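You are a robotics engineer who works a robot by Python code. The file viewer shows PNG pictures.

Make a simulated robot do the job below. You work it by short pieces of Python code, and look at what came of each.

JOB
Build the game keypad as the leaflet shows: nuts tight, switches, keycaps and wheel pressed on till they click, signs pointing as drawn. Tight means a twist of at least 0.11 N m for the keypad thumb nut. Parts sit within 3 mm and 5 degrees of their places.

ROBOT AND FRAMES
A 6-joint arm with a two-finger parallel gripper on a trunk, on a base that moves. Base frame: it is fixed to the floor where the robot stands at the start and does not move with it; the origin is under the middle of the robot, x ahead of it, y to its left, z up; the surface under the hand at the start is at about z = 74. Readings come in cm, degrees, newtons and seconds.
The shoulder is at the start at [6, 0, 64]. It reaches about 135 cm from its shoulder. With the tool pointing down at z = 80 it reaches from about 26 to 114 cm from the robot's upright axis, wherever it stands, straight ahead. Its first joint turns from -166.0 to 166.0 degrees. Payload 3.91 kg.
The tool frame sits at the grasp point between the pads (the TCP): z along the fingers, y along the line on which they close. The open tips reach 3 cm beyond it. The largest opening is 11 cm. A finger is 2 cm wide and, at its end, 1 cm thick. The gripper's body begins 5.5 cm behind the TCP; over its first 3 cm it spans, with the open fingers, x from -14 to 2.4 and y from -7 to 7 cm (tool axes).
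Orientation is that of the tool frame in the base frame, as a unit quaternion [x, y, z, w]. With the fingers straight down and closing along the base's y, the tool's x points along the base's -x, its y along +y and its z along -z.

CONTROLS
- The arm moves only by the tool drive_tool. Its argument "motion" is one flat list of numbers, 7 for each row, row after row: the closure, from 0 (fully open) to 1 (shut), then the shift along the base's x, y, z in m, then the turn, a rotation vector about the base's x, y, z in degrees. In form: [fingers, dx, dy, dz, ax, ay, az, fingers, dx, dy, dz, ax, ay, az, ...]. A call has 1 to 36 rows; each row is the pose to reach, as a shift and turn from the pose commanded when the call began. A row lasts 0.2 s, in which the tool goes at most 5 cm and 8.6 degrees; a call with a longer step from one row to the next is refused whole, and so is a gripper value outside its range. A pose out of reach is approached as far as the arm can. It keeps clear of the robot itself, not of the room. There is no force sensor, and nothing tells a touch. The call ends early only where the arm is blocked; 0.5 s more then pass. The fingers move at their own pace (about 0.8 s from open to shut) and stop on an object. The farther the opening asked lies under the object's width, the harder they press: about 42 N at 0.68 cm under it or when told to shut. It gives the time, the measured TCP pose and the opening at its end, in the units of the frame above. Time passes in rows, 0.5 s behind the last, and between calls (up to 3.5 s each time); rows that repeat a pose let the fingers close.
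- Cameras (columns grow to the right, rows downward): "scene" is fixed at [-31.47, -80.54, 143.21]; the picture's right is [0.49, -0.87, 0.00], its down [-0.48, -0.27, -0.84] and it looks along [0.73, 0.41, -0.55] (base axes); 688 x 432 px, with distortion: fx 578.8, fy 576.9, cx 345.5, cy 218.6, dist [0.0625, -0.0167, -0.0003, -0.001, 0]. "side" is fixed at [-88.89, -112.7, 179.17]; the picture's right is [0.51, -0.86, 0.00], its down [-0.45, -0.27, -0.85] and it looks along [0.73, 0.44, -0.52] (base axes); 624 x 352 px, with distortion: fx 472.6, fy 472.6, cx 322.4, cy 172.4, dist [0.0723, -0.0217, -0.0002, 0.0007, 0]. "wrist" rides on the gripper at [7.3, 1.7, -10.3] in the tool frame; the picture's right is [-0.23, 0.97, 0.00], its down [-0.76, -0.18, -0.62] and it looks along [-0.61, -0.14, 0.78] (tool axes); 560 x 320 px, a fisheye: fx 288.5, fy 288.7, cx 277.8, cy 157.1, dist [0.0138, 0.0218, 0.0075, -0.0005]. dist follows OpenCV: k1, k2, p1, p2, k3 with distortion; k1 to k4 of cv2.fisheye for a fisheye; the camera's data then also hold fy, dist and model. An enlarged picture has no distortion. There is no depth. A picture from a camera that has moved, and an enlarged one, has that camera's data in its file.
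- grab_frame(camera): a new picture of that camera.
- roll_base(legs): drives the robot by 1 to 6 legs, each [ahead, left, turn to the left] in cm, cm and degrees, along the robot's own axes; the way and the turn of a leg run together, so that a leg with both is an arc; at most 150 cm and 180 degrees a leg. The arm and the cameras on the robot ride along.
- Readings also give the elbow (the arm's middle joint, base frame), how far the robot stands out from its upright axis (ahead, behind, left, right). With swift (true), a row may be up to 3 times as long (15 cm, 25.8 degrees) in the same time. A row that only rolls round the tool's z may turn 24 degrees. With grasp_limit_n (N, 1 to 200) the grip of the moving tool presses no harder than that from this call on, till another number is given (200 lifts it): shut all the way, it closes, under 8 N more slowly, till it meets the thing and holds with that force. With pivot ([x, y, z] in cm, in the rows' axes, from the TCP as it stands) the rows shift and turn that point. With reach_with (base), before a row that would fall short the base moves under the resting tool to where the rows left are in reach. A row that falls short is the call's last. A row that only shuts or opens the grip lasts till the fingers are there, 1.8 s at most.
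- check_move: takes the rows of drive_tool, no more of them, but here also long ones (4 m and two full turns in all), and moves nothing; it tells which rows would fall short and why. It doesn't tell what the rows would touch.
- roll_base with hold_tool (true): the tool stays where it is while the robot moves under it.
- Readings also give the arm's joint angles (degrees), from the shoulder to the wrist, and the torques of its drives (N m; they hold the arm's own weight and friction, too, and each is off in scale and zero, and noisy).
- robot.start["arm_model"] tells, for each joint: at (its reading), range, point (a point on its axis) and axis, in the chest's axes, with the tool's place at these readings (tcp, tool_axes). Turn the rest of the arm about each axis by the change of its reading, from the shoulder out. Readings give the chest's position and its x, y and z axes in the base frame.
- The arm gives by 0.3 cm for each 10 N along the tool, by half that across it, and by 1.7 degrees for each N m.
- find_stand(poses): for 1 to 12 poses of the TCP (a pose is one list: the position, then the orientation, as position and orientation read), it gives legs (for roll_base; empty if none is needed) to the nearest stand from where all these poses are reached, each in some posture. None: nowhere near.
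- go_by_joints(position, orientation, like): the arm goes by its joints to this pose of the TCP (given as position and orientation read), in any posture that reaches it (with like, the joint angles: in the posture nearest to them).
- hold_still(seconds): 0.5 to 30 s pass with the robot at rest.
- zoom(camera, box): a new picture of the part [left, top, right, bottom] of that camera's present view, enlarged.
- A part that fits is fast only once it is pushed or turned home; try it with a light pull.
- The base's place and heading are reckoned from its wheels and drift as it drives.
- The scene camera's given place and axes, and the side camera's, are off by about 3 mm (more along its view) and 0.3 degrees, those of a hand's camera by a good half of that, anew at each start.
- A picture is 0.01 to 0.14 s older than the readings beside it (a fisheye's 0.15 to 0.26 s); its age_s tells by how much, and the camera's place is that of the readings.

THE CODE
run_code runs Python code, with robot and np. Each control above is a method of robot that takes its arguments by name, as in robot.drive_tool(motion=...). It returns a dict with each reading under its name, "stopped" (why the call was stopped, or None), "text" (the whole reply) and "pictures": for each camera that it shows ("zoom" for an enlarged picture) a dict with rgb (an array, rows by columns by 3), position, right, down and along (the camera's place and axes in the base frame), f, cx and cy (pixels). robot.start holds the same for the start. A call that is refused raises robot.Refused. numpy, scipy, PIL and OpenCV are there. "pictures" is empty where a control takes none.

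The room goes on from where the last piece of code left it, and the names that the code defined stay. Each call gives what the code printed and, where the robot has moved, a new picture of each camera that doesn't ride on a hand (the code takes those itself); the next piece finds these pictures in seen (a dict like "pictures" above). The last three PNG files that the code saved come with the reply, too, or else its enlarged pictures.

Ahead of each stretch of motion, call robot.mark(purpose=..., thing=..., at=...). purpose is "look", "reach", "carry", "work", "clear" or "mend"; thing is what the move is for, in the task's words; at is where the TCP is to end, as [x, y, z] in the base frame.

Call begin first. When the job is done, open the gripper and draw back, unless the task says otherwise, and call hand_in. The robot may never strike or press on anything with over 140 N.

Request:
begin()

```text
The code runs in /workdir/runs/start0.
clock: 0.0
position: [37.4, -46.15, 103.84]
orientation: [0.0, 1.0, 0.0, -0.001]
finger_gap: 10.99
joint angles: [55.8, -3.8, 0.0, 97.6, 0.0, 86.2, -55.8]
joint torques: [0.84, -18.11, 1.07, -14.2, 0.44, -0.31, -0.01]
elbow: [6.53, -0.6, 123.33]
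robot x, y, heading: [0.35, 0.19, 0.0]
stands out: [51.6, 30.5, 30.5, 53.2]
chest position: [6.06, -0.09, 63.99]
chest axes: [[1.0, 0.0, -0.0019], [0.0, 1.0, 0.0015], [0.0019, -0.0015, 1.0]]
at 0 s; pictures: scene, side
```

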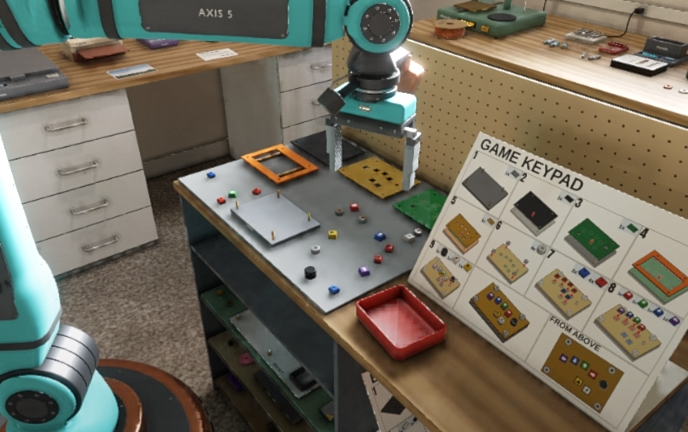

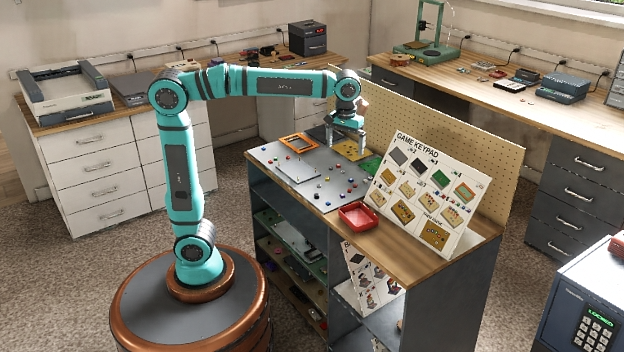

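```python
from PIL import Image
import cv2
print(robot.start.keys())
print(robot.start['arm_model'])
print(robot.start['text'])
def save(p,name):
    Image.fromarray(np.asarray(p['rgb']).astype(np.uint8)).save(name)
r=robot.zoom(camera='scene',box=[410,120,688,432]); save(r['pictures']['zoom'],'a.png'); print({k:v for k,v in r['pictures']['zoom'].items() if k!='rgb'}, r['pictures']['zoom']['rgb'].shape)
r=robot.zoom(camera='scene',box=[170,120,460,320]); save(r['pictures']['zoom'],'b.png')
r=robot.grab_frame(camera='wrist'); save(r['pictures']['wrist'],'c.png');print({k:v for k,v in r['pictures']['wrist'].items() if k!='rgb'})
```

```text
dict_keys(['stopped', 'text', 'clock', 'position', 'orientation', 'finger_gap', 'joint angles', 'joint torques', 'elbow', 'robot x, y, heading', 'stands out', 'chest position', 'chest axes', 'pictures', 'arm_model'])
{'at': [55.83, -3.82, 0.0, 97.58, 0.02, 86.17, -55.83], 'range': [[-164.0, 164.0], [-84.0, 118.0], [0.0, 0.0], [2.0, 147.0], [-164.0, 164.0], [-115.0, 115.0], [-172.0, 172.0]], 'point': [[-0.1, 0.07, -14.94], [-0.12, 0.09, 0.06], [-0.82, 1.1, 17.81], [0.14, -0.37, 59.52], [10.11, -15.08, 63.03], [30.97, -45.8, 60.67], [30.99, -45.82, 53.67]], 'axis': [[0.0019, -0.0015, -1.0], [0.8274, 0.5616, 0.0008], [0.0, 0.0, 0.0], [0.8274, 0.5616, 0.0008], [0.5605, -0.8257, -0.0634], [0.8274, 0.5616, 0.0012], [0.0029, -0.0021, -1.0]], 'slides': [False, False, False, False, False, False, False], 'tcp': [31.03, -45.84, 40.17], 'tool_axes': [[-1.0, 0.0001, -0.0029], [0.0001, 1.0, -0.0021], [0.0029, -0.0021, -1.0]]}
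clock: 0.0
position: [37.4, -46.15, 103.84]
orientation: [0.0, 1.0, 0.0, -0.001]
finger_gap: 10.99
joint angles: [55.8, -3.8, 0.0, 97.6, 0.0, 86.2, -55.8]
joint torques: [0.84, -18.11, 1.07, -14.2, 0.44, -0.31, -0.01]
elbow: [6.53, -0.6, 123.33]
robot x, y, heading: [0.35, 0.19, 0.0]
stands out: [51.6, 30.5, 30.5, 53.2]
chest position: [6.06, -0.09, 63.99]
chest axes: [[1.0, 0.0, -0.0019], [0.0, 1.0, 0.0015], [0.0019, -0.0015, 1.0]]
{'position': array([-31.47, -80.54, 143.21]), 'right': array([ 0.4881, -0.8728,  0.    ]), 'down': array([-0.4787, -0.2677, -0.8362]), 'along': array([ 0.7298,  0.4082, -0.5484]), 'f': 806.2, 'cx': 203.2, 'cy': 137.3, 'age_s': 0.045} (433, 688, 3)
{'position': array([ 30.21, -44.58, 114.14]), 'right': array([2.253e-01, 9.743e-01, 6.000e-04]), 'down': array([ 0.7621, -0.1767,  0.6228]), 'along': array([ 0.6069, -0.1399, -0.7824]), 'f': 288.5, 'cx': 277.8, 'cy': 157.1, 'fy': 288.7, 'dist': array([ 0.0138,  0.0218,  0.0075, -0.0005]), 'model': 'fisheye', 'age_s': 0.221}
at 0 s; pictures: a.png, b.png, c.png
```

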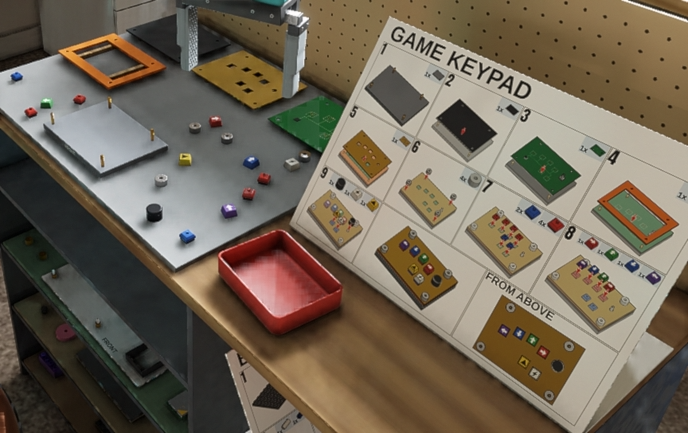

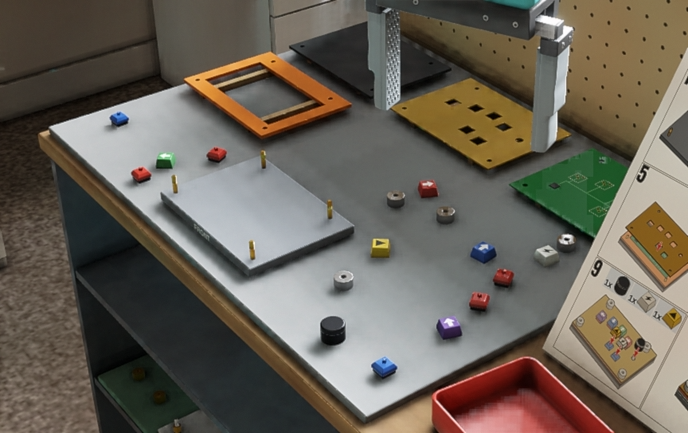

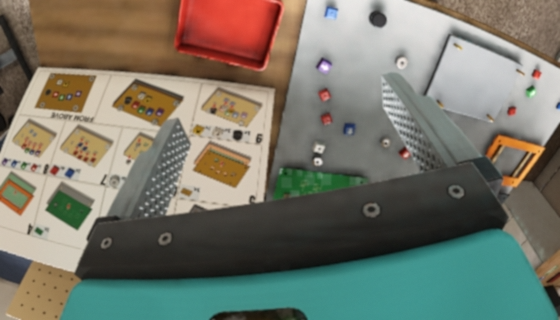

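```python
def zoom(cam,box,name=None):
    r=robot.zoom(camera=cam,box=[int(b) for b in box]); p=r['pictures']['zoom']
    if name: save(p,name)
    return p
zoom('scene',[450,150,570,226],'a.png')
zoom('scene',[560,195,688,305],'b.png')
zoom('scene',[430,205,550,290],'c.png')
```

```text
at 0 s; pictures: a.png, b.png, c.png
```

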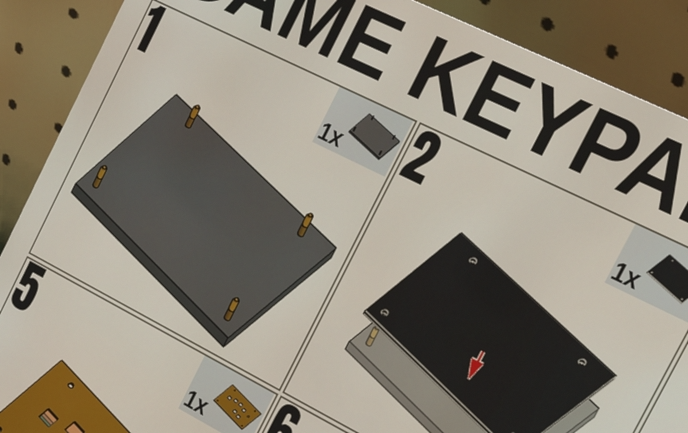

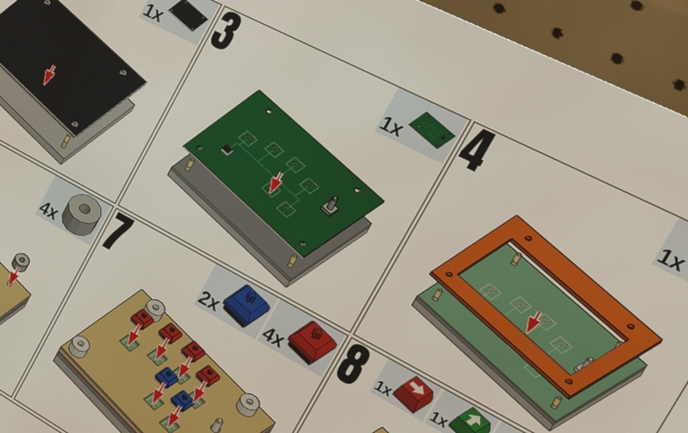

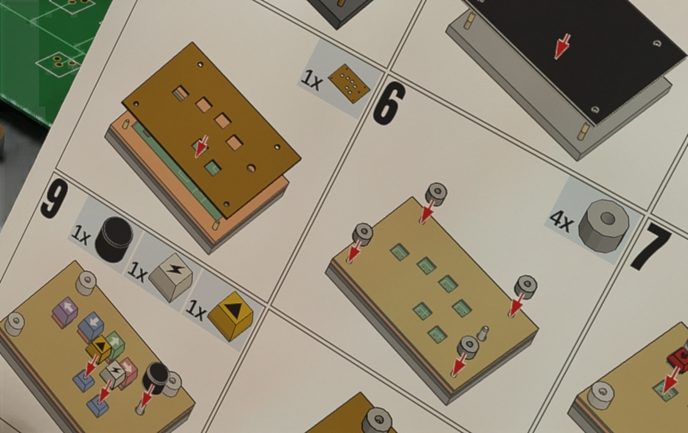

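```python
zoom('scene',[520,245,635,325],'a.png')
zoom('scene',[580,280,688,365],'b.png')
zoom('scene',[525,325,645,415],'c.png')
```

```text
at 0 s; pictures: a.png, b.png, c.png
```

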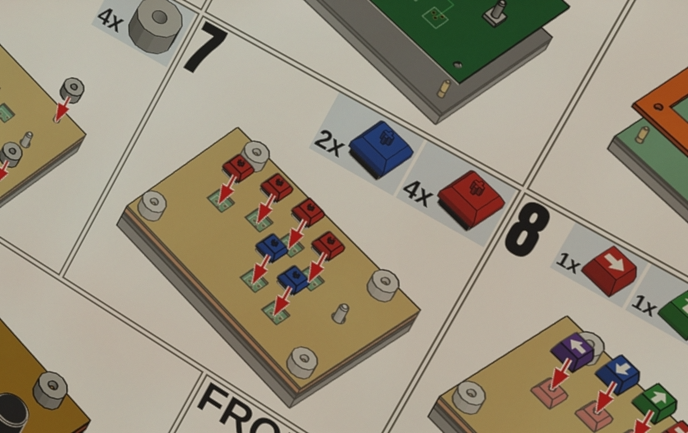

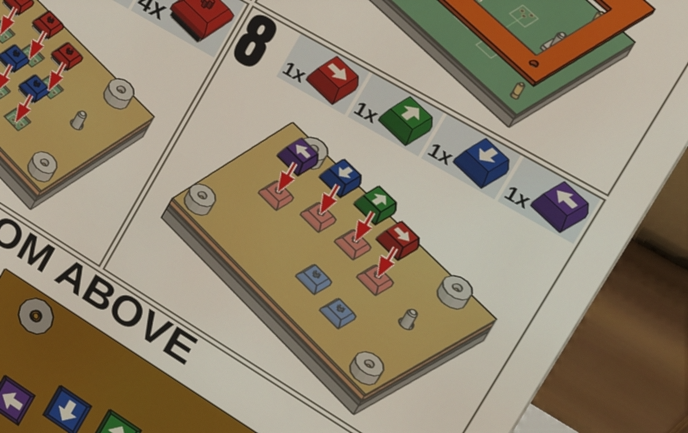

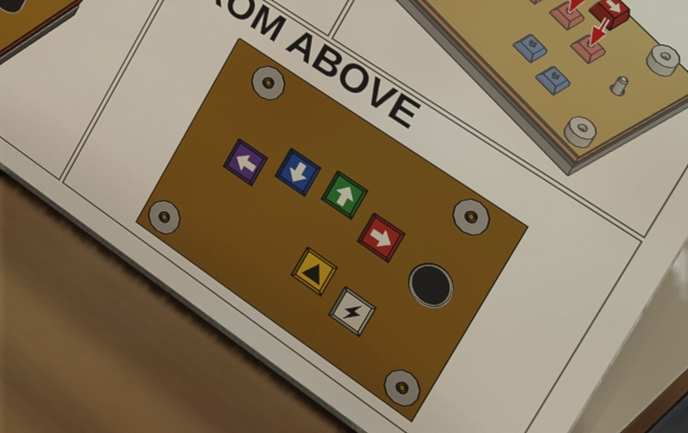

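```python
zoom('scene',[405,235,505,305],'a.png')
zoom('scene',[450,275,550,345],'b.png')
zoom('scene',[500,175,630,265],'c.png')
```

```text
at 0 s; pictures: a.png, b.png, c.png
```

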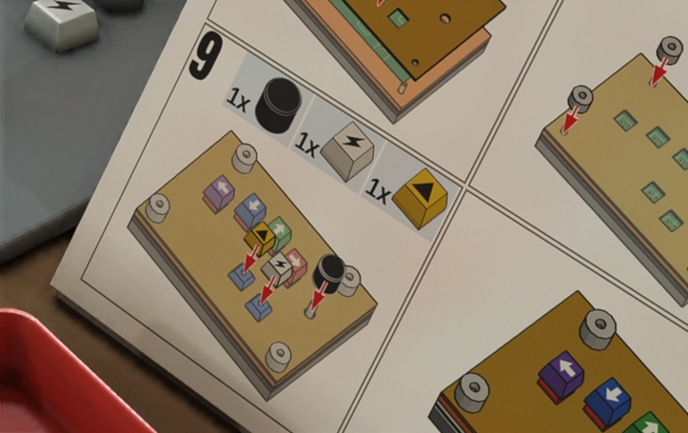

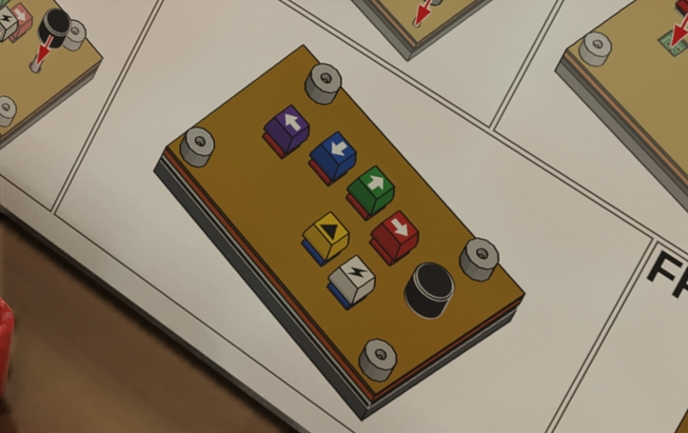

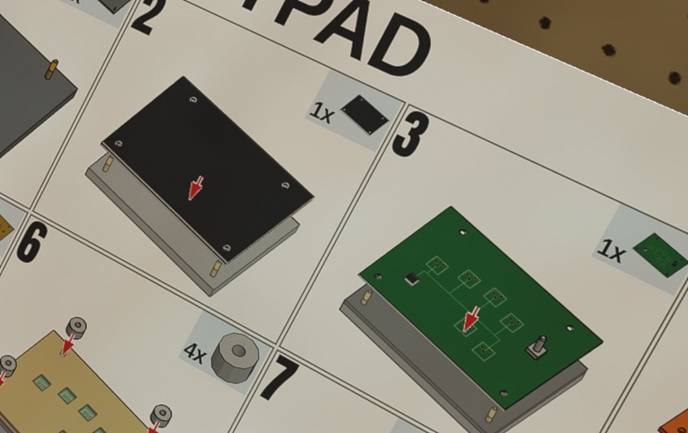

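```python
zoom('scene',[220,180,335,252],'a.png')
zoom('scene',[230,130,345,202],'b.png')
zoom('scene',[325,145,440,217],'c.png')
```

```text
at 0 s; pictures: a.png, b.png, c.png
```

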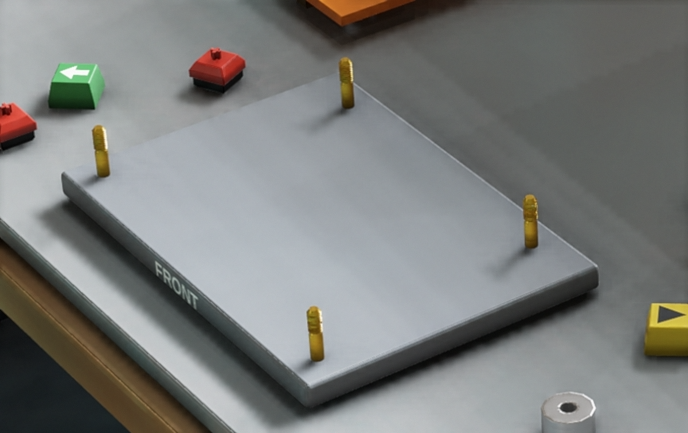

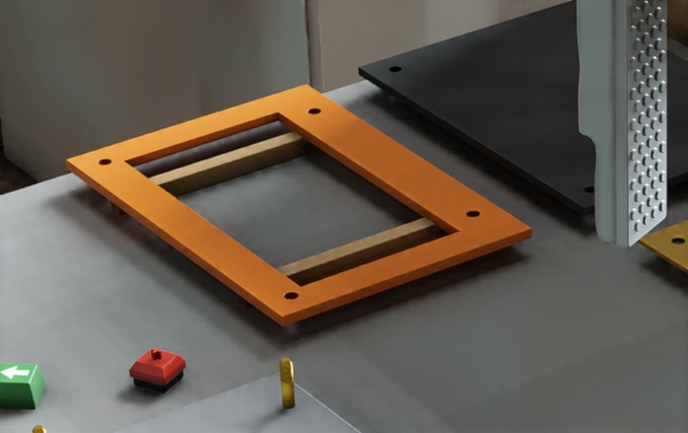

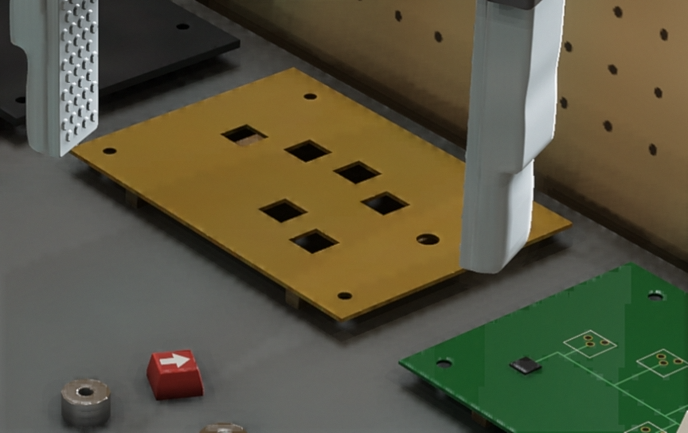

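```python
zoom('scene',[320,195,435,267],'a.png')
zoom('scene',[290,235,405,307],'b.png')
zoom('scene',[170,155,285,227],'c.png')
```

```text
at 0 s; pictures: a.png, b.png, c.png
```

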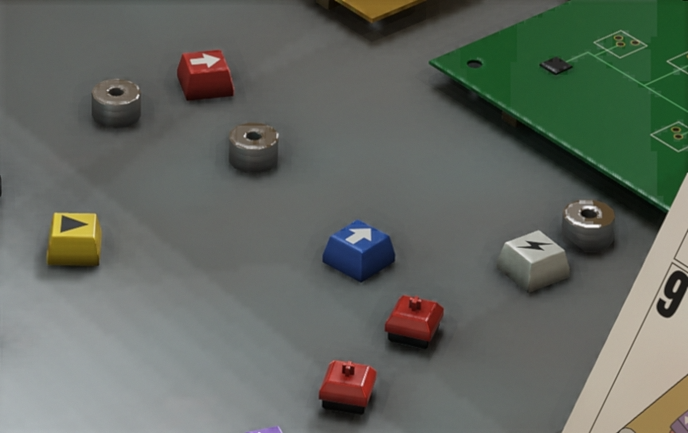

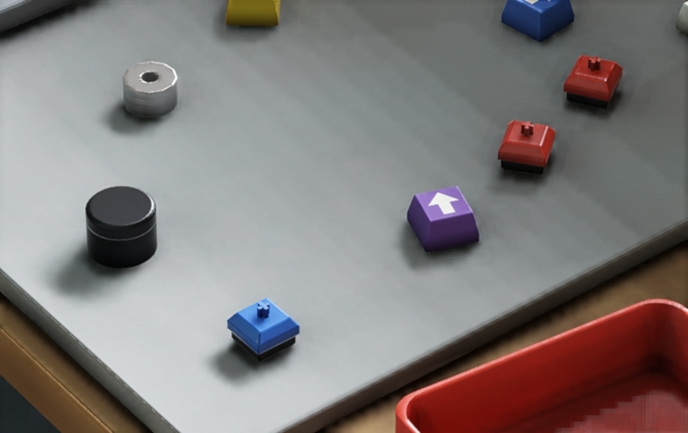

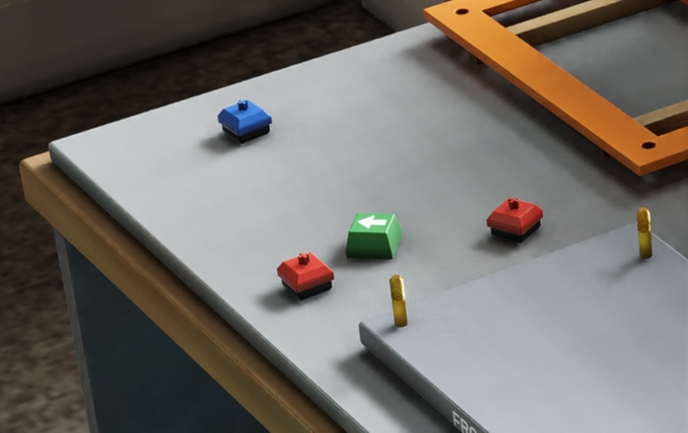

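```python
zoom('scene',[365,175,480,247],'a.png')
zoom('scene',[275,115,390,187],'b.png')
zoom('side',[240,115,400,215],'c.png')
```

```text
at 0 s; pictures: a.png, b.png, c.png
```

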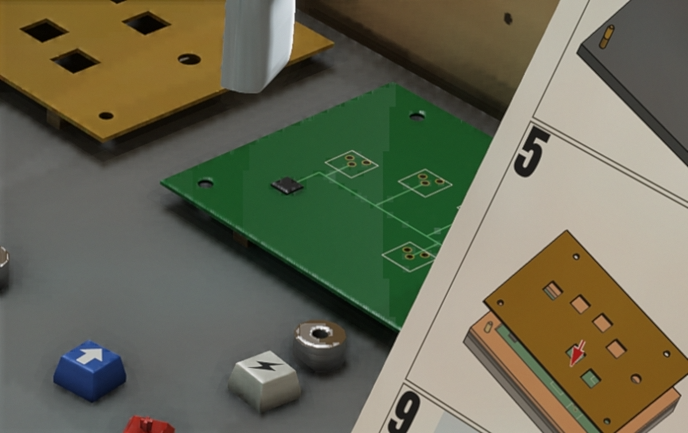

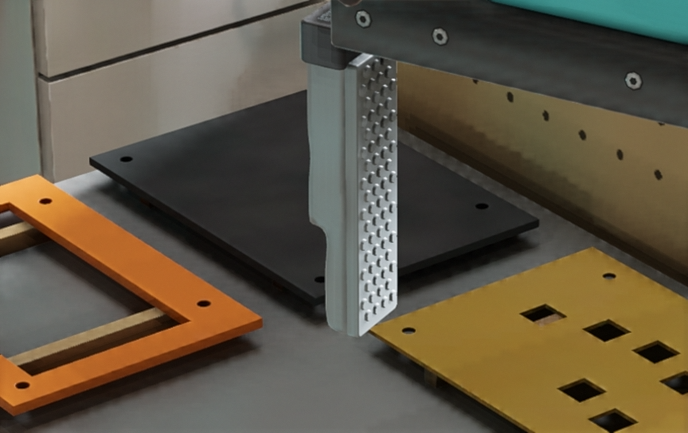

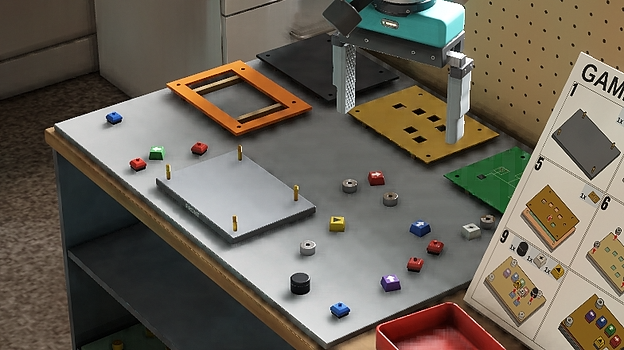

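```python
import pickle, json
from scipy.spatial.transform import Rotation as Rot
from scipy.optimize import least_squares
def camR(p): return np.array([p['right'],p['down'],p['along']],float)
def orthon(R):
    u,s,vt=np.linalg.svd(R); return u@vt
def proj(p,X):
    X=np.asarray(X,float); c=(X-p['position'])@orthon(camR(p)).T
    x=c[...,0]/c[...,2]; y=c[...,1]/c[...,2]
    fy=p.get('fy',p['f'])
    if p.get('model')=='fisheye':
        r=np.hypot(x,y)+1e-12; th=np.arctan(r); k=p['dist']
        td=th*(1+k[0]*th**2+k[1]*th**4+k[2]*th**6+k[3]*th**8); x=x*td/r; y=y*td/r
    elif 'dist' in p:
        k1,k2,p1,p2,k3=p['dist']; r2=x*x+y*y; d=1+k1*r2+k2*r2**2+k3*r2**3
        x,y=x*d+2*p1*x*y+p2*(r2+2*x*x), y*d+p1*(r2+2*y*y)+2*p2*x*y
    return np.stack([p['f']*x+p['cx'],fy*y+p['cy']],-1)
def ray(p,uv):
    uv=np.asarray(uv,float).reshape(-1,1,2); fy=p.get('fy',p['f'])
    K=np.array([[p['f'],0,p['cx']],[0,fy,p['cy']],[0,0,1]])
    if p.get('model')=='fisheye': xy=cv2.fisheye.undistortPoints(uv,K,np.array(p['dist'],float))
    elif 'dist' in p: xy=cv2.undistortPoints(uv,K,np.array(p['dist'],float))
    else: xy=(uv-[p['cx'],p['cy']])/[p['f'],fy]
    xy=xy.reshape(-1,2); d=np.c_[xy,np.ones(len(xy))]@orthon(camR(p))
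    return d/np.linalg.norm(d,axis=1,keepdims=True)
def onz(p,uv,z):
    d=ray(p,uv); t=(z-p['position'][2])/d[:,2]
    return np.squeeze(p['position']+d*t[:,None])
def tri(obs):
    A=np.zeros((3,3));b=np.zeros(3);L=[]
    for p,uv in obs:
        d=ray(p,uv)[0];M=np.eye(3)-np.outer(d,d);A+=M;b+=M@p['position'];L.append((M,p['position']))
    X=np.linalg.solve(A,b); return X,[round(float(np.linalg.norm(M@(X-o))),3) for M,o in L]
np.set_printoptions(precision=3,suppress=True,linewidth=160)
S0={}
for n,b in dict(base=[220,180,335,252],frame=[230,130,345,202],plate=[325,145,440,217],mid=[320,195,435,267],near=[290,235,405,307],far=[170,155,285,227],pcb=[365,175,480,247],foam=[275,115,390,187]).items():
    S0[n]=zoom('scene',b)
W0={}
W0['base']=zoom('wrist',[415,25,545,135],'a.png')
W0['mid']=zoom('wrist',[270,90,430,210],'b.png')
W0['near']=zoom('wrist',[290,0,430,100],'c.png')
for k,v in W0.items(): print({a:b for a,b in v.items() if a!='rgb'},v['rgb'].shape)
print({a:b for a,b in S0['base'].items() if a!='rgb'})
```

```text
{'position': array([ 30.21, -44.58, 114.14]), 'right': array([0.225, 0.974, 0.001]), 'down': array([ 0.762, -0.177,  0.623]), 'along': array([ 0.607, -0.14 , -0.782]), 'f': 652.2, 'cx': -335.0, 'cy': 527.8, 'age_s': 0.221} (560, 560, 3)
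{'position': array([ 30.21, -44.58, 114.14]), 'right': array([0.225, 0.974, 0.001]), 'down': array([ 0.762, -0.177,  0.623]), 'along': array([ 0.607, -0.14 , -0.782]), 'f': 907.0, 'cx': 24.9, 'cy': 305.3, 'age_s': 0.221} (560, 560, 3)
{'position': array([ 30.21, -44.58, 114.14]), 'right': array([0.225, 0.974, 0.001]), 'down': array([ 0.762, -0.177,  0.623]), 'along': array([ 0.607, -0.14 , -0.782]), 'f': 932.6, 'cx': -40.2, 'cy': 682.7, 'age_s': 0.221} (560, 560, 3)
{'position': array([-31.47, -80.54, 143.21]), 'right': array([ 0.488, -0.873,  0.   ]), 'down': array([-0.479, -0.268, -0.836]), 'along': array([ 0.73 ,  0.408, -0.548]), 'f': 3470.2, 'cx': 750.2, 'cy': 232.2, 'age_s': 0.045}
at 0 s; pictures: a.png, b.png, c.png
```

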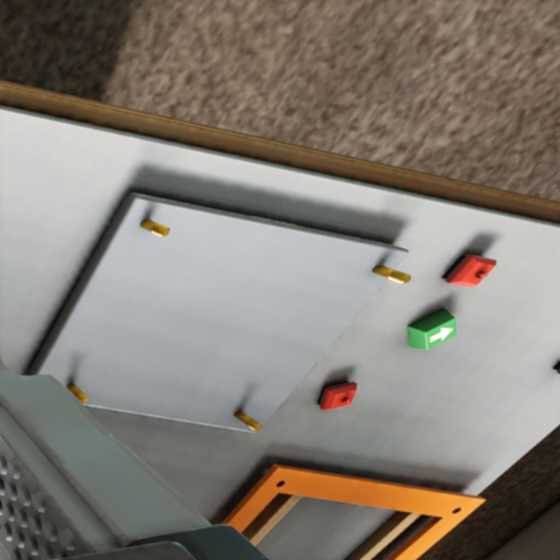

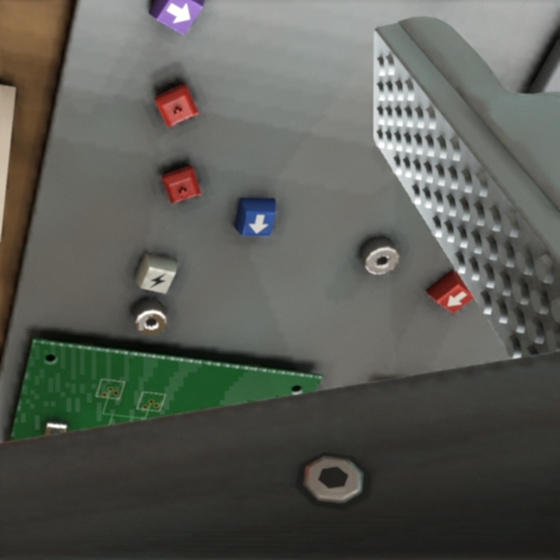

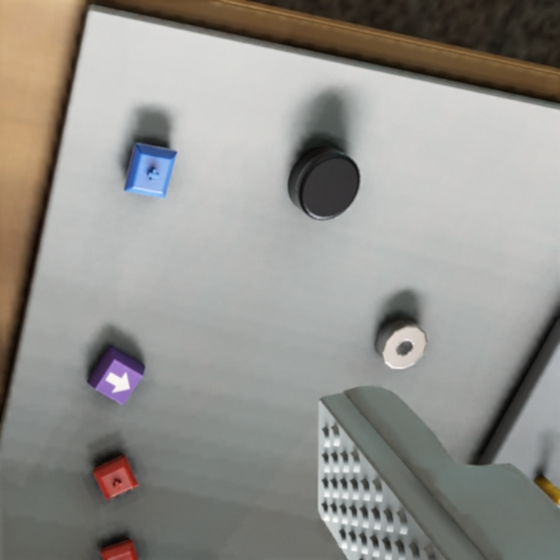

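```python
pts={
'nut_near':[(S0['near'],(149,77)),(W0['near'],(404,348))],
'wheel':[(S0['near'],(121,207)),(W0['near'],(330,186))],
'bsw_near':[(S0['near'],(263,303)),(W0['near'],(154,174))],
'purple':[(S0['near'],(443,202)),(W0['near'],(118,382))],
'nut_mid':[(S0['mid'],(254,135)),(W0['mid'],(382,260))],
'nut_pcb':[(S0['mid'],(589,213)),(W0['mid'],(151,321))],
'pcbhole':[(S0['mid'],(474,63)),(W0['mid'],(297,389))],
'pcbcorner':[(S0['mid'],(429,61)),(W0['mid'],(322,377))],
'studFR_top':[(S0['base'],(315,308)),(W0['base'],(167,232))],
'studFR_bot':[(S0['base'],(317,357)),(W0['base'],(145,224))],
'studFL_top':[(S0['base'],(99,127)),(W0['base'],(409,278))],
'studFL_bot':[(S0['base'],(102,174)),(W0['base'],(377,270))],
'studBL_top':[(S0['base'],(345,59)),(W0['base'],(260,428))],
'studBL_bot':[(S0['base'],(348,105)),(W0['base'],(239,414))],
'baseFR':[(S0['base'],(308,388)),(W0['base'],(135,196))],
'frameFR':[(S0['frame'],(282,318)),(W0['base'],(277,465))],
'frameFL':[(S0['frame'],(67,160)),(W0['base'],(486,498))],
'frameholeFR':[(S0['frame'],(291,296)),(W0['base'],(281,483))],
'frameholeFL':[(S0['frame'],(105,162)),(W0['base'],(458,511))],
'matcorner':[(S0['near'],(215,455)),(W0['near'],(90,10))],
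}
for k,o in pts.items(): print(k,*tri(o))
```

```text
nut_near [ 47.554 -29.322  74.561] [0.004, 0.004]
wheel [ 40.347 -32.726  75.314] [0.034, 0.034]
bsw_near [ 38.431 -39.064  75.375] [0.011, 0.011]
purple [ 46.156 -41.237  74.799] [0.058, 0.058]
nut_mid [ 62.46  -32.212  74.271] [0.017, 0.017]
nut_pcb [ 63.724 -44.928  74.374] [0.061, 0.061]
pcbhole [ 71.338 -37.008  74.039] [0.077, 0.077]
pcbcorner [ 70.629 -35.488  74.058] [0.096, 0.096]
studFR_top [ 45.358 -20.676  77.078] [0.112, 0.112]
studFR_bot [ 45.522 -20.503  74.872] [0.071, 0.071]
studFL_top [50.783 -7.331 77.379] [0.138, 0.138]
studFL_bot [51.231 -6.824 74.926] [0.108, 0.108]
studBL_top [ 59.613 -11.956  77.031] [0.159, 0.159]
studBL_bot [ 59.891 -11.715  74.788] [0.166, 0.166]
baseFR [ 43.838 -21.354  74.919] [0.046, 0.046]
frameFR [64.484 -8.305 75.361] [0.136, 0.136]
frameFL [70.39   6.744 75.967] [0.155, 0.155]
frameholeFR [66.414 -7.354 75.17 ] [0.167, 0.167]
frameholeFL [71.591  5.732 75.636] [0.205, 0.205]
matcorner [ 33.079 -40.547  74.13 ] [0.02, 0.02]
at 0 s; pictures: none, as the robot has not moved
```

```python
def ortho(ps,c,half,z,res=0.02,ang=0.0,grid=None,label=True):
    # top view: image up = direction ang (deg from +x), centre c; half=(half width, half height)
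    if isinstance(ps,dict): ps=[ps]
    hw,hh=(half,half) if np.isscalar(half) else half
    W=int(round(2*hw/res));H=int(round(2*hh/res))
    a=np.radians(ang); up=np.array([np.cos(a),np.sin(a)]); rt=np.array([np.sin(a),-np.cos(a)])
    uu,vv=np.meshgrid((np.arange(W)-W/2)*res,(H/2-np.arange(H))*res)
    XY=np.asarray(c[:2])+uu[...,None]*rt+vv[...,None]*up
    X=np.concatenate([XY,np.full((H,W,1),z)],-1)
    out=np.zeros((H,W,3),np.uint8)
    for p in ps:
        uv=proj(p,X).astype(np.float32); h,w=p['rgb'].shape[:2]
        m=(uv[...,0]>=0)&(uv[...,0]<=w-1)&(uv[...,1]>=0)&(uv[...,1]<=h-1)
        im=cv2.remap(np.ascontiguousarray(p['rgb']).astype(np.uint8),uv[...,0],uv[...,1],cv2.INTER_CUBIC)
        out[m]=im[m]
    def toW(u,v): return np.asarray(c[:2])+(u-W/2)*res*rt+(H/2-v)*res*up
    def toI(xy):
        d=np.asarray(xy)[...,:2]-np.asarray(c[:2]); return np.stack([d@rt/res+W/2,H/2-d@up/res],-1)
    return out,toW,toI
full=robot.grab_frame(camera='scene')['pictures']['scene']
im,toW,toI=ortho([full]+list(S0.values()),(62,-18),(40,32),74.5,res=0.08)
for x in range(30,100,10):
    a,b=toI([x,25]),toI([x,-60]); cv2.line(im,tuple(a.astype(int)),tuple(b.astype(int)),(0,255,255),1); cv2.putText(im,str(x),(2,int(a[1])-3),0,0.5,(255,255,0),1)
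for y in range(-50,25,10):
    a,b=toI([25,y]),toI([100,y]); cv2.line(im,tuple(a.astype(int)),tuple(b.astype(int)),(0,255,255),1); cv2.putText(im,str(y),(int(a[0])+3,14),0,0.5,(255,255,0),1)
Image.fromarray(im).save('a.png')
```

```text
at 0 s; pictures: a.png
```

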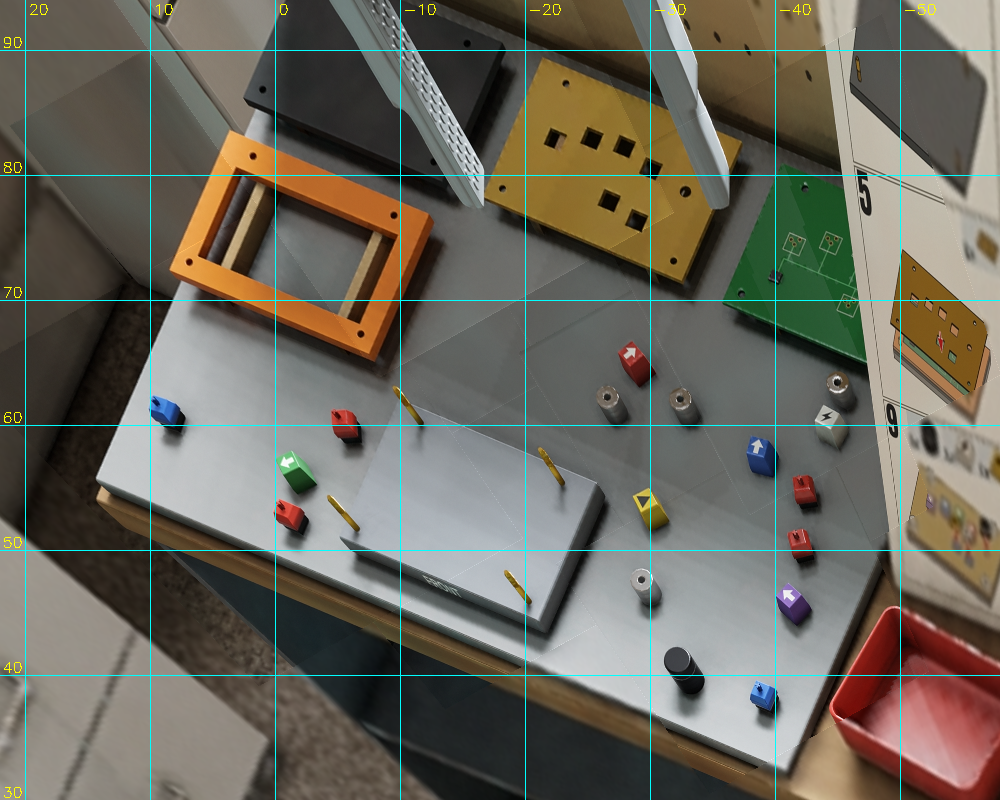

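```python
def lens(P): 
    P=np.array(P); return [round(float(np.linalg.norm(P[i]-P[(i+1)%len(P)])),2) for i in range(len(P))]
for z in (74.2,75.0):
    P=onz(S0['frame'],[(67,160),(282,318),(531,231),(306,85)],z); print('frame',z,lens(P)); print(P)
    P=onz(S0['plate'],[(72,150),(341,318),(571,223),(293,68)],z); print('plate',lens(P)); print(P)
    P=onz(S0['foam'],[(90,158),(316,300),(538,221)],z); print('foam',lens(P)); print(P)
    P=onz(S0['base'],[(62,174),(308,388),(598,267),(341,72)],z); print('base',lens(P)); print(P)
    P=onz(W0['base'],[(277,465),(486,498)],z); print('w frame',lens(P)); print(P)
    P=onz(W0['base'],[(135,196),(408,250)],z); print('w base',lens(P)); print(P)
    P=onz(W0['mid'],[(322,377),(33,340)],z); print('w pcb',lens(P)); print(P)
zoom('scene',[262,160,322,198],'a.png')
zoom('scene',[355,175,415,213],'b.png')
zoom('scene',[280,125,340,163],'c.png')
```

```text
frame 74.2 [17.43, 12.14, 17.48, 12.16]
[[ 72.857   8.78   74.2  ]
 [ 66.038  -7.264  74.2  ]
 [ 77.149 -12.143  74.2  ]
 [ 84.016   3.937  74.2  ]]
plate [17.09, 12.12, 17.24, 12.08]
[[ 78.713 -16.512  74.2  ]
 [ 72.055 -32.257  74.2  ]
 [ 83.177 -37.067  74.2  ]
 [ 89.861 -21.175  74.2  ]]
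foam [17.4, 12.11, 21.23]
[[ 86.657   2.846  74.2  ]
 [ 79.853 -13.168  74.2  ]
 [ 90.99  -17.933  74.2  ]]
base [17.24, 12.08, 17.25, 12.19]
[[ 51.31   -4.9    74.2  ]
 [ 44.624 -20.787  74.2  ]
 [ 55.732 -25.541  74.2  ]
 [ 62.517  -9.687  74.2  ]]
w frame [17.79, 17.79]
[[65.557 -7.032 74.2  ]
 [72.403  9.391 74.2  ]]
w base [17.5, 17.5]
[[ 44.079 -20.876  74.2  ]
 [ 50.771  -4.704  74.2  ]]
w pcb [17.63, 17.63]
[[ 70.588 -35.573  74.2  ]
 [ 63.807 -51.843  74.2  ]]
frame 75.0 [17.23, 11.99, 17.28, 12.02]
[[ 71.648   7.744  75.   ]
 [ 64.908  -8.113  75.   ]
 [ 75.89  -12.935  75.   ]
 [ 82.677   2.958  75.   ]]
plate [16.9, 11.98, 17.04, 11.94]
[[ 77.435 -17.254  75.   ]
 [ 70.854 -32.817  75.   ]
 [ 81.848 -37.571  75.   ]
 [ 88.454 -21.863  75.   ]]
foam [17.2, 11.97, 20.98]
[[ 85.288   1.88   75.   ]
 [ 78.563 -13.949  75.   ]
 [ 89.571 -18.658  75.   ]]
base [17.04, 11.94, 17.05, 12.05]
[[ 50.35   -5.777  75.   ]
 [ 43.742 -21.48   75.   ]
 [ 54.721 -26.179  75.   ]
 [ 61.427 -10.508  75.   ]]
w frame [17.44, 17.44]
[[64.849 -7.784 75.   ]
 [71.557  8.31  75.   ]]
w base [17.15, 17.15]
[[ 43.801 -21.351  75.   ]
 [ 50.36   -5.502  75.   ]]
w pcb [17.27, 17.27]
[[ 69.779 -35.753  75.   ]
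 [ 63.134 -51.698  75.   ]]
at 0 s; pictures: a.png, b.png, c.png
```

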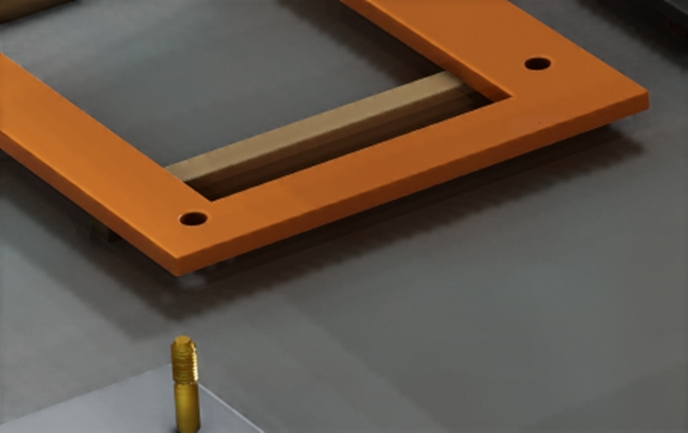

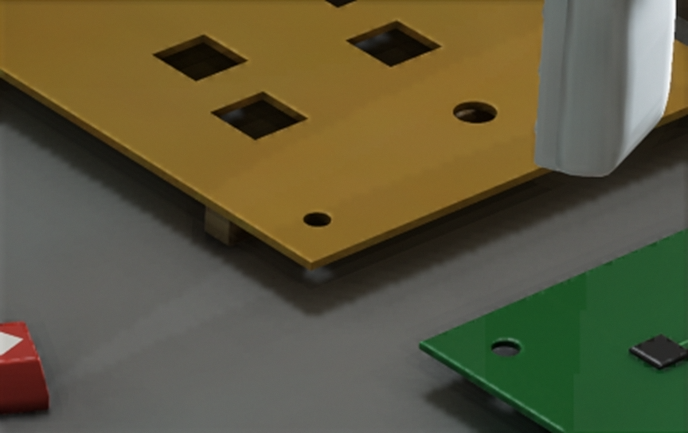

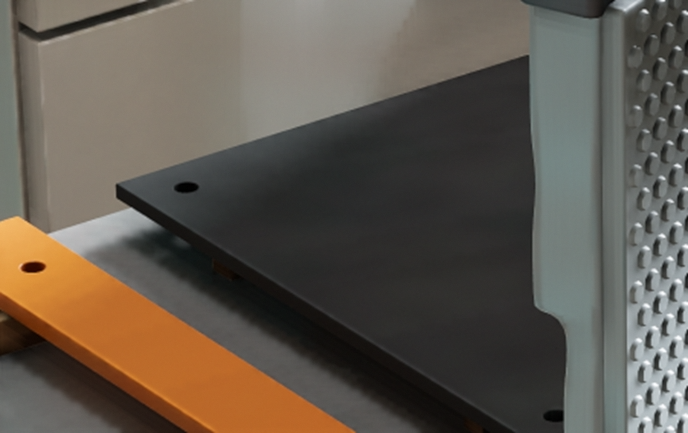

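```python
G1=zoom('scene',[290,20,460,200],'a.png')
G2=zoom('side',[300,60,400,165],'b.png')
G3=zoom('side',[200,40,440,240],'c.png')
```

```text
at 0 s; pictures: a.png, b.png, c.png
```

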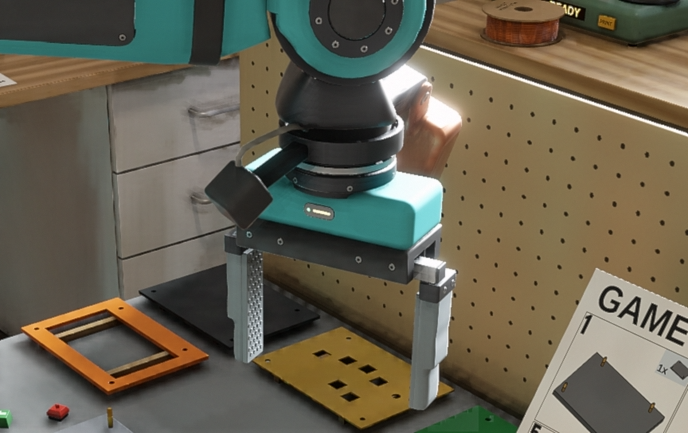

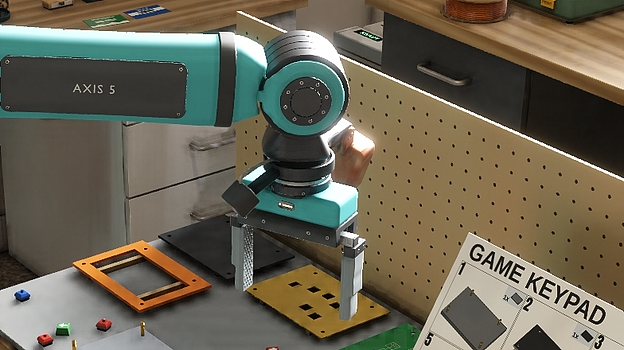

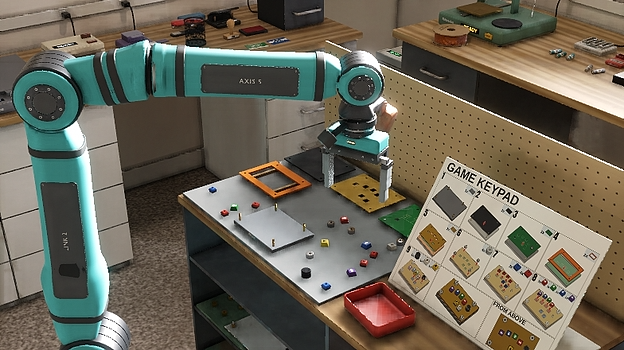

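```python
G4=zoom('scene',[355,35,455,110],'a.png')
G5=zoom('side',[335,85,395,130],'b.png')
G6=zoom('side',[235,95,355,175],'c.png')
```

```text
at 0 s; pictures: a.png, b.png, c.png
```

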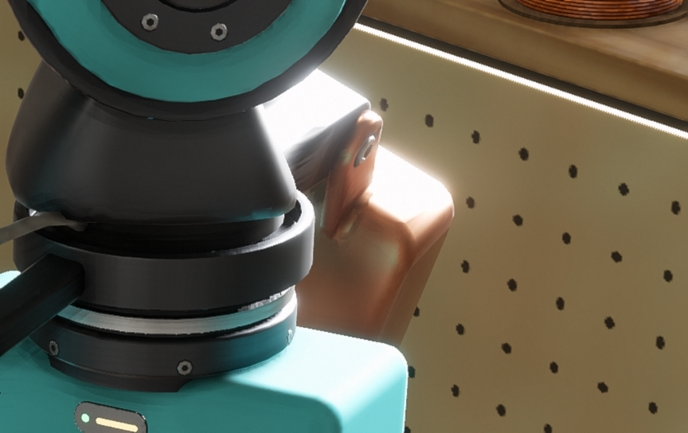

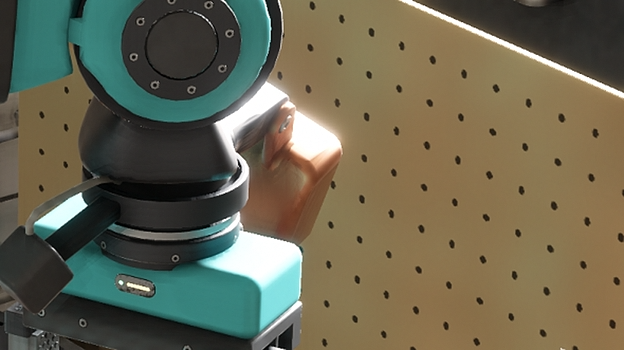

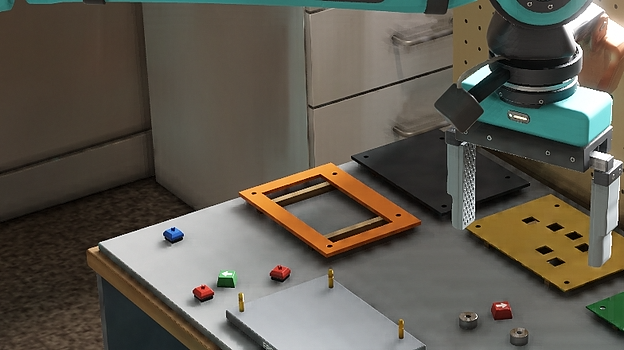

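```python
TA=-22.85
ev=np.array([np.cos(np.radians(TA)),np.sin(np.radians(TA)),0]); eu=np.array([ev[1],-ev[0],0]); ez=np.array([0,0,1.])
O=np.array([52.6,-15.9,0])
def T(X): X=np.asarray(X,float); d=X-O; return np.stack([d@eu,d@ev,X[...,2]],-1)
def Wd(u,v,z): return O+u*eu+v*ev+z*ez
print('mat FL',T(onz(S0['far'],(50,143),73.7)),'mat left pts',T(onz(S0['far'],(420,28),73.7)),T(onz(S0['frame'],(362,82),73.7)))
print('table FL',T(onz(S0['far'],(22,160),73.2)), 'table front', T(onz(S0['far'],(290,425),73.2)))
print('mat front',T(onz(S0['near'],(0,268),73.7)),T(onz(S0['near'],(175,430),73.7)),'mat right',T(onz(S0['near'],(688,228),73.7)))
z=74.85
print('frame',T(onz(S0['frame'],[(67,160),(282,318),(531,231),(306,85)],z)))
print('foam',T(onz(S0['foam'],[(90,158),(316,300),(538,221)],z)))
print('plate',T(onz(S0['plate'],[(72,150),(341,318),(571,223),(293,68)],74.65)))
print('pcb',T(onz(S0['pcb'],[(161,180),(395,84)],74.65)))
print('base',T(onz(S0['base'],[(62,174),(308,388),(598,267),(341,72)],74.9)))
print('peg bottom',T(onz(S0['plate'],[(330,62),(688,262)],73.3)), T(onz(S0['foam'],[(400,140),(688,250)],73.3)))
print('peg top', [T(tri([(G1,a),(G2,b)])[0]) for a,b in [((425,47),(360,52))]])
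print('leaflet corner', tri([(full,(408,280)),(robot.start['pictures']['wrist'] if 'wrist' in robot.start['pictures'] else robot.grab_frame(camera='wrist')['pictures']['wrist'],(274,87))]))
wf0=robot.grab_frame(camera='wrist')['pictures']['wrist']
print(T(tri([(full,(408,280)),(wf0,(274,87))])[0]), T(tri([(full,(619,432)),(wf0,(40,68))])[0]))
side0=robot.grab_frame(camera='side')['pictures']['side']
print('leaflet top', T(tri([(full,(481,132)),(side0,(398,130))])[0]))
im,toW,toI=ortho([full]+list(S0.values()),Wd(0,16,0),(38,30),73.7,res=0.08,ang=TA)
for u in range(-30,40,10):
    a,b=toI(Wd(u,-20,0)),toI(Wd(u,50,0)); cv2.line(im,tuple(a.astype(int)),tuple(b.astype(int)),(0,255,255),1); cv2.putText(im,str(u),(int(a[0])+3,14),0,0.5,(255,255,0),1)
for v in range(-10,50,10):
    a,b=toI(Wd(-40,v,0)),toI(Wd(40,v,0)); cv2.line(im,tuple(a.astype(int)),tuple(b.astype(int)),(0,255,255),1); cv2.putText(im,str(v),(2,int(a[1])-3),0,0.5,(255,255,0),1)
Image.fromarray(im).save('a.png')
```

```text
mat FL [-30.438  -8.386  73.7  ] mat left pts [-30.091   8.526  73.7  ] [-30.064  23.959  73.7  ]
table FL [-30.701  -9.568  73.2  ] table front [ -6.59  -10.053  73.2  ]
mat front [18.771 -8.383 73.7  ] [28.288 -8.451 73.7  ] mat right [30.612 10.076 73.7  ]
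frame [[-29.453   8.505  74.85 ]
 [-12.184   8.452  74.85 ]
 [-12.005  20.471  74.85 ]
 [-29.324  20.554  74.85 ]]
foam [[-29.344  23.385  74.85 ]
 [-12.109  23.334  74.85 ]
 [-12.043  35.333  74.85 ]]
plate [[-8.912 23.801 74.65 ]
 [ 8.071 23.78  74.65 ]
 [ 8.183 35.818 74.65 ]
 [-8.944 35.806 74.65 ]]
pcb [[11.729 23.511 74.65 ]
 [12.045 35.461 74.65 ]]
base [[-8.603 -5.936 74.9  ]
 [ 8.459 -5.929 74.9  ]
 [ 8.526  6.032 74.9  ]
 [-8.544  6.127 74.9  ]]
peg bottom [[-10.373  39.205  73.3  ]
 [ 11.671  39.04   73.3  ]] [[-24.82   37.572  73.3  ]
 [ -8.176  40.725  73.3  ]]
peg top [array([-16.531,  51.491, 100.696])]
leaflet corner (array([ 48.191, -49.361,  73.735]), [0.088, 0.088])
[32.547  8.931 73.735] [74.568  9.317 73.897]
leaflet top [31.519 25.637 99.362]
at 0 s; pictures: a.png
```

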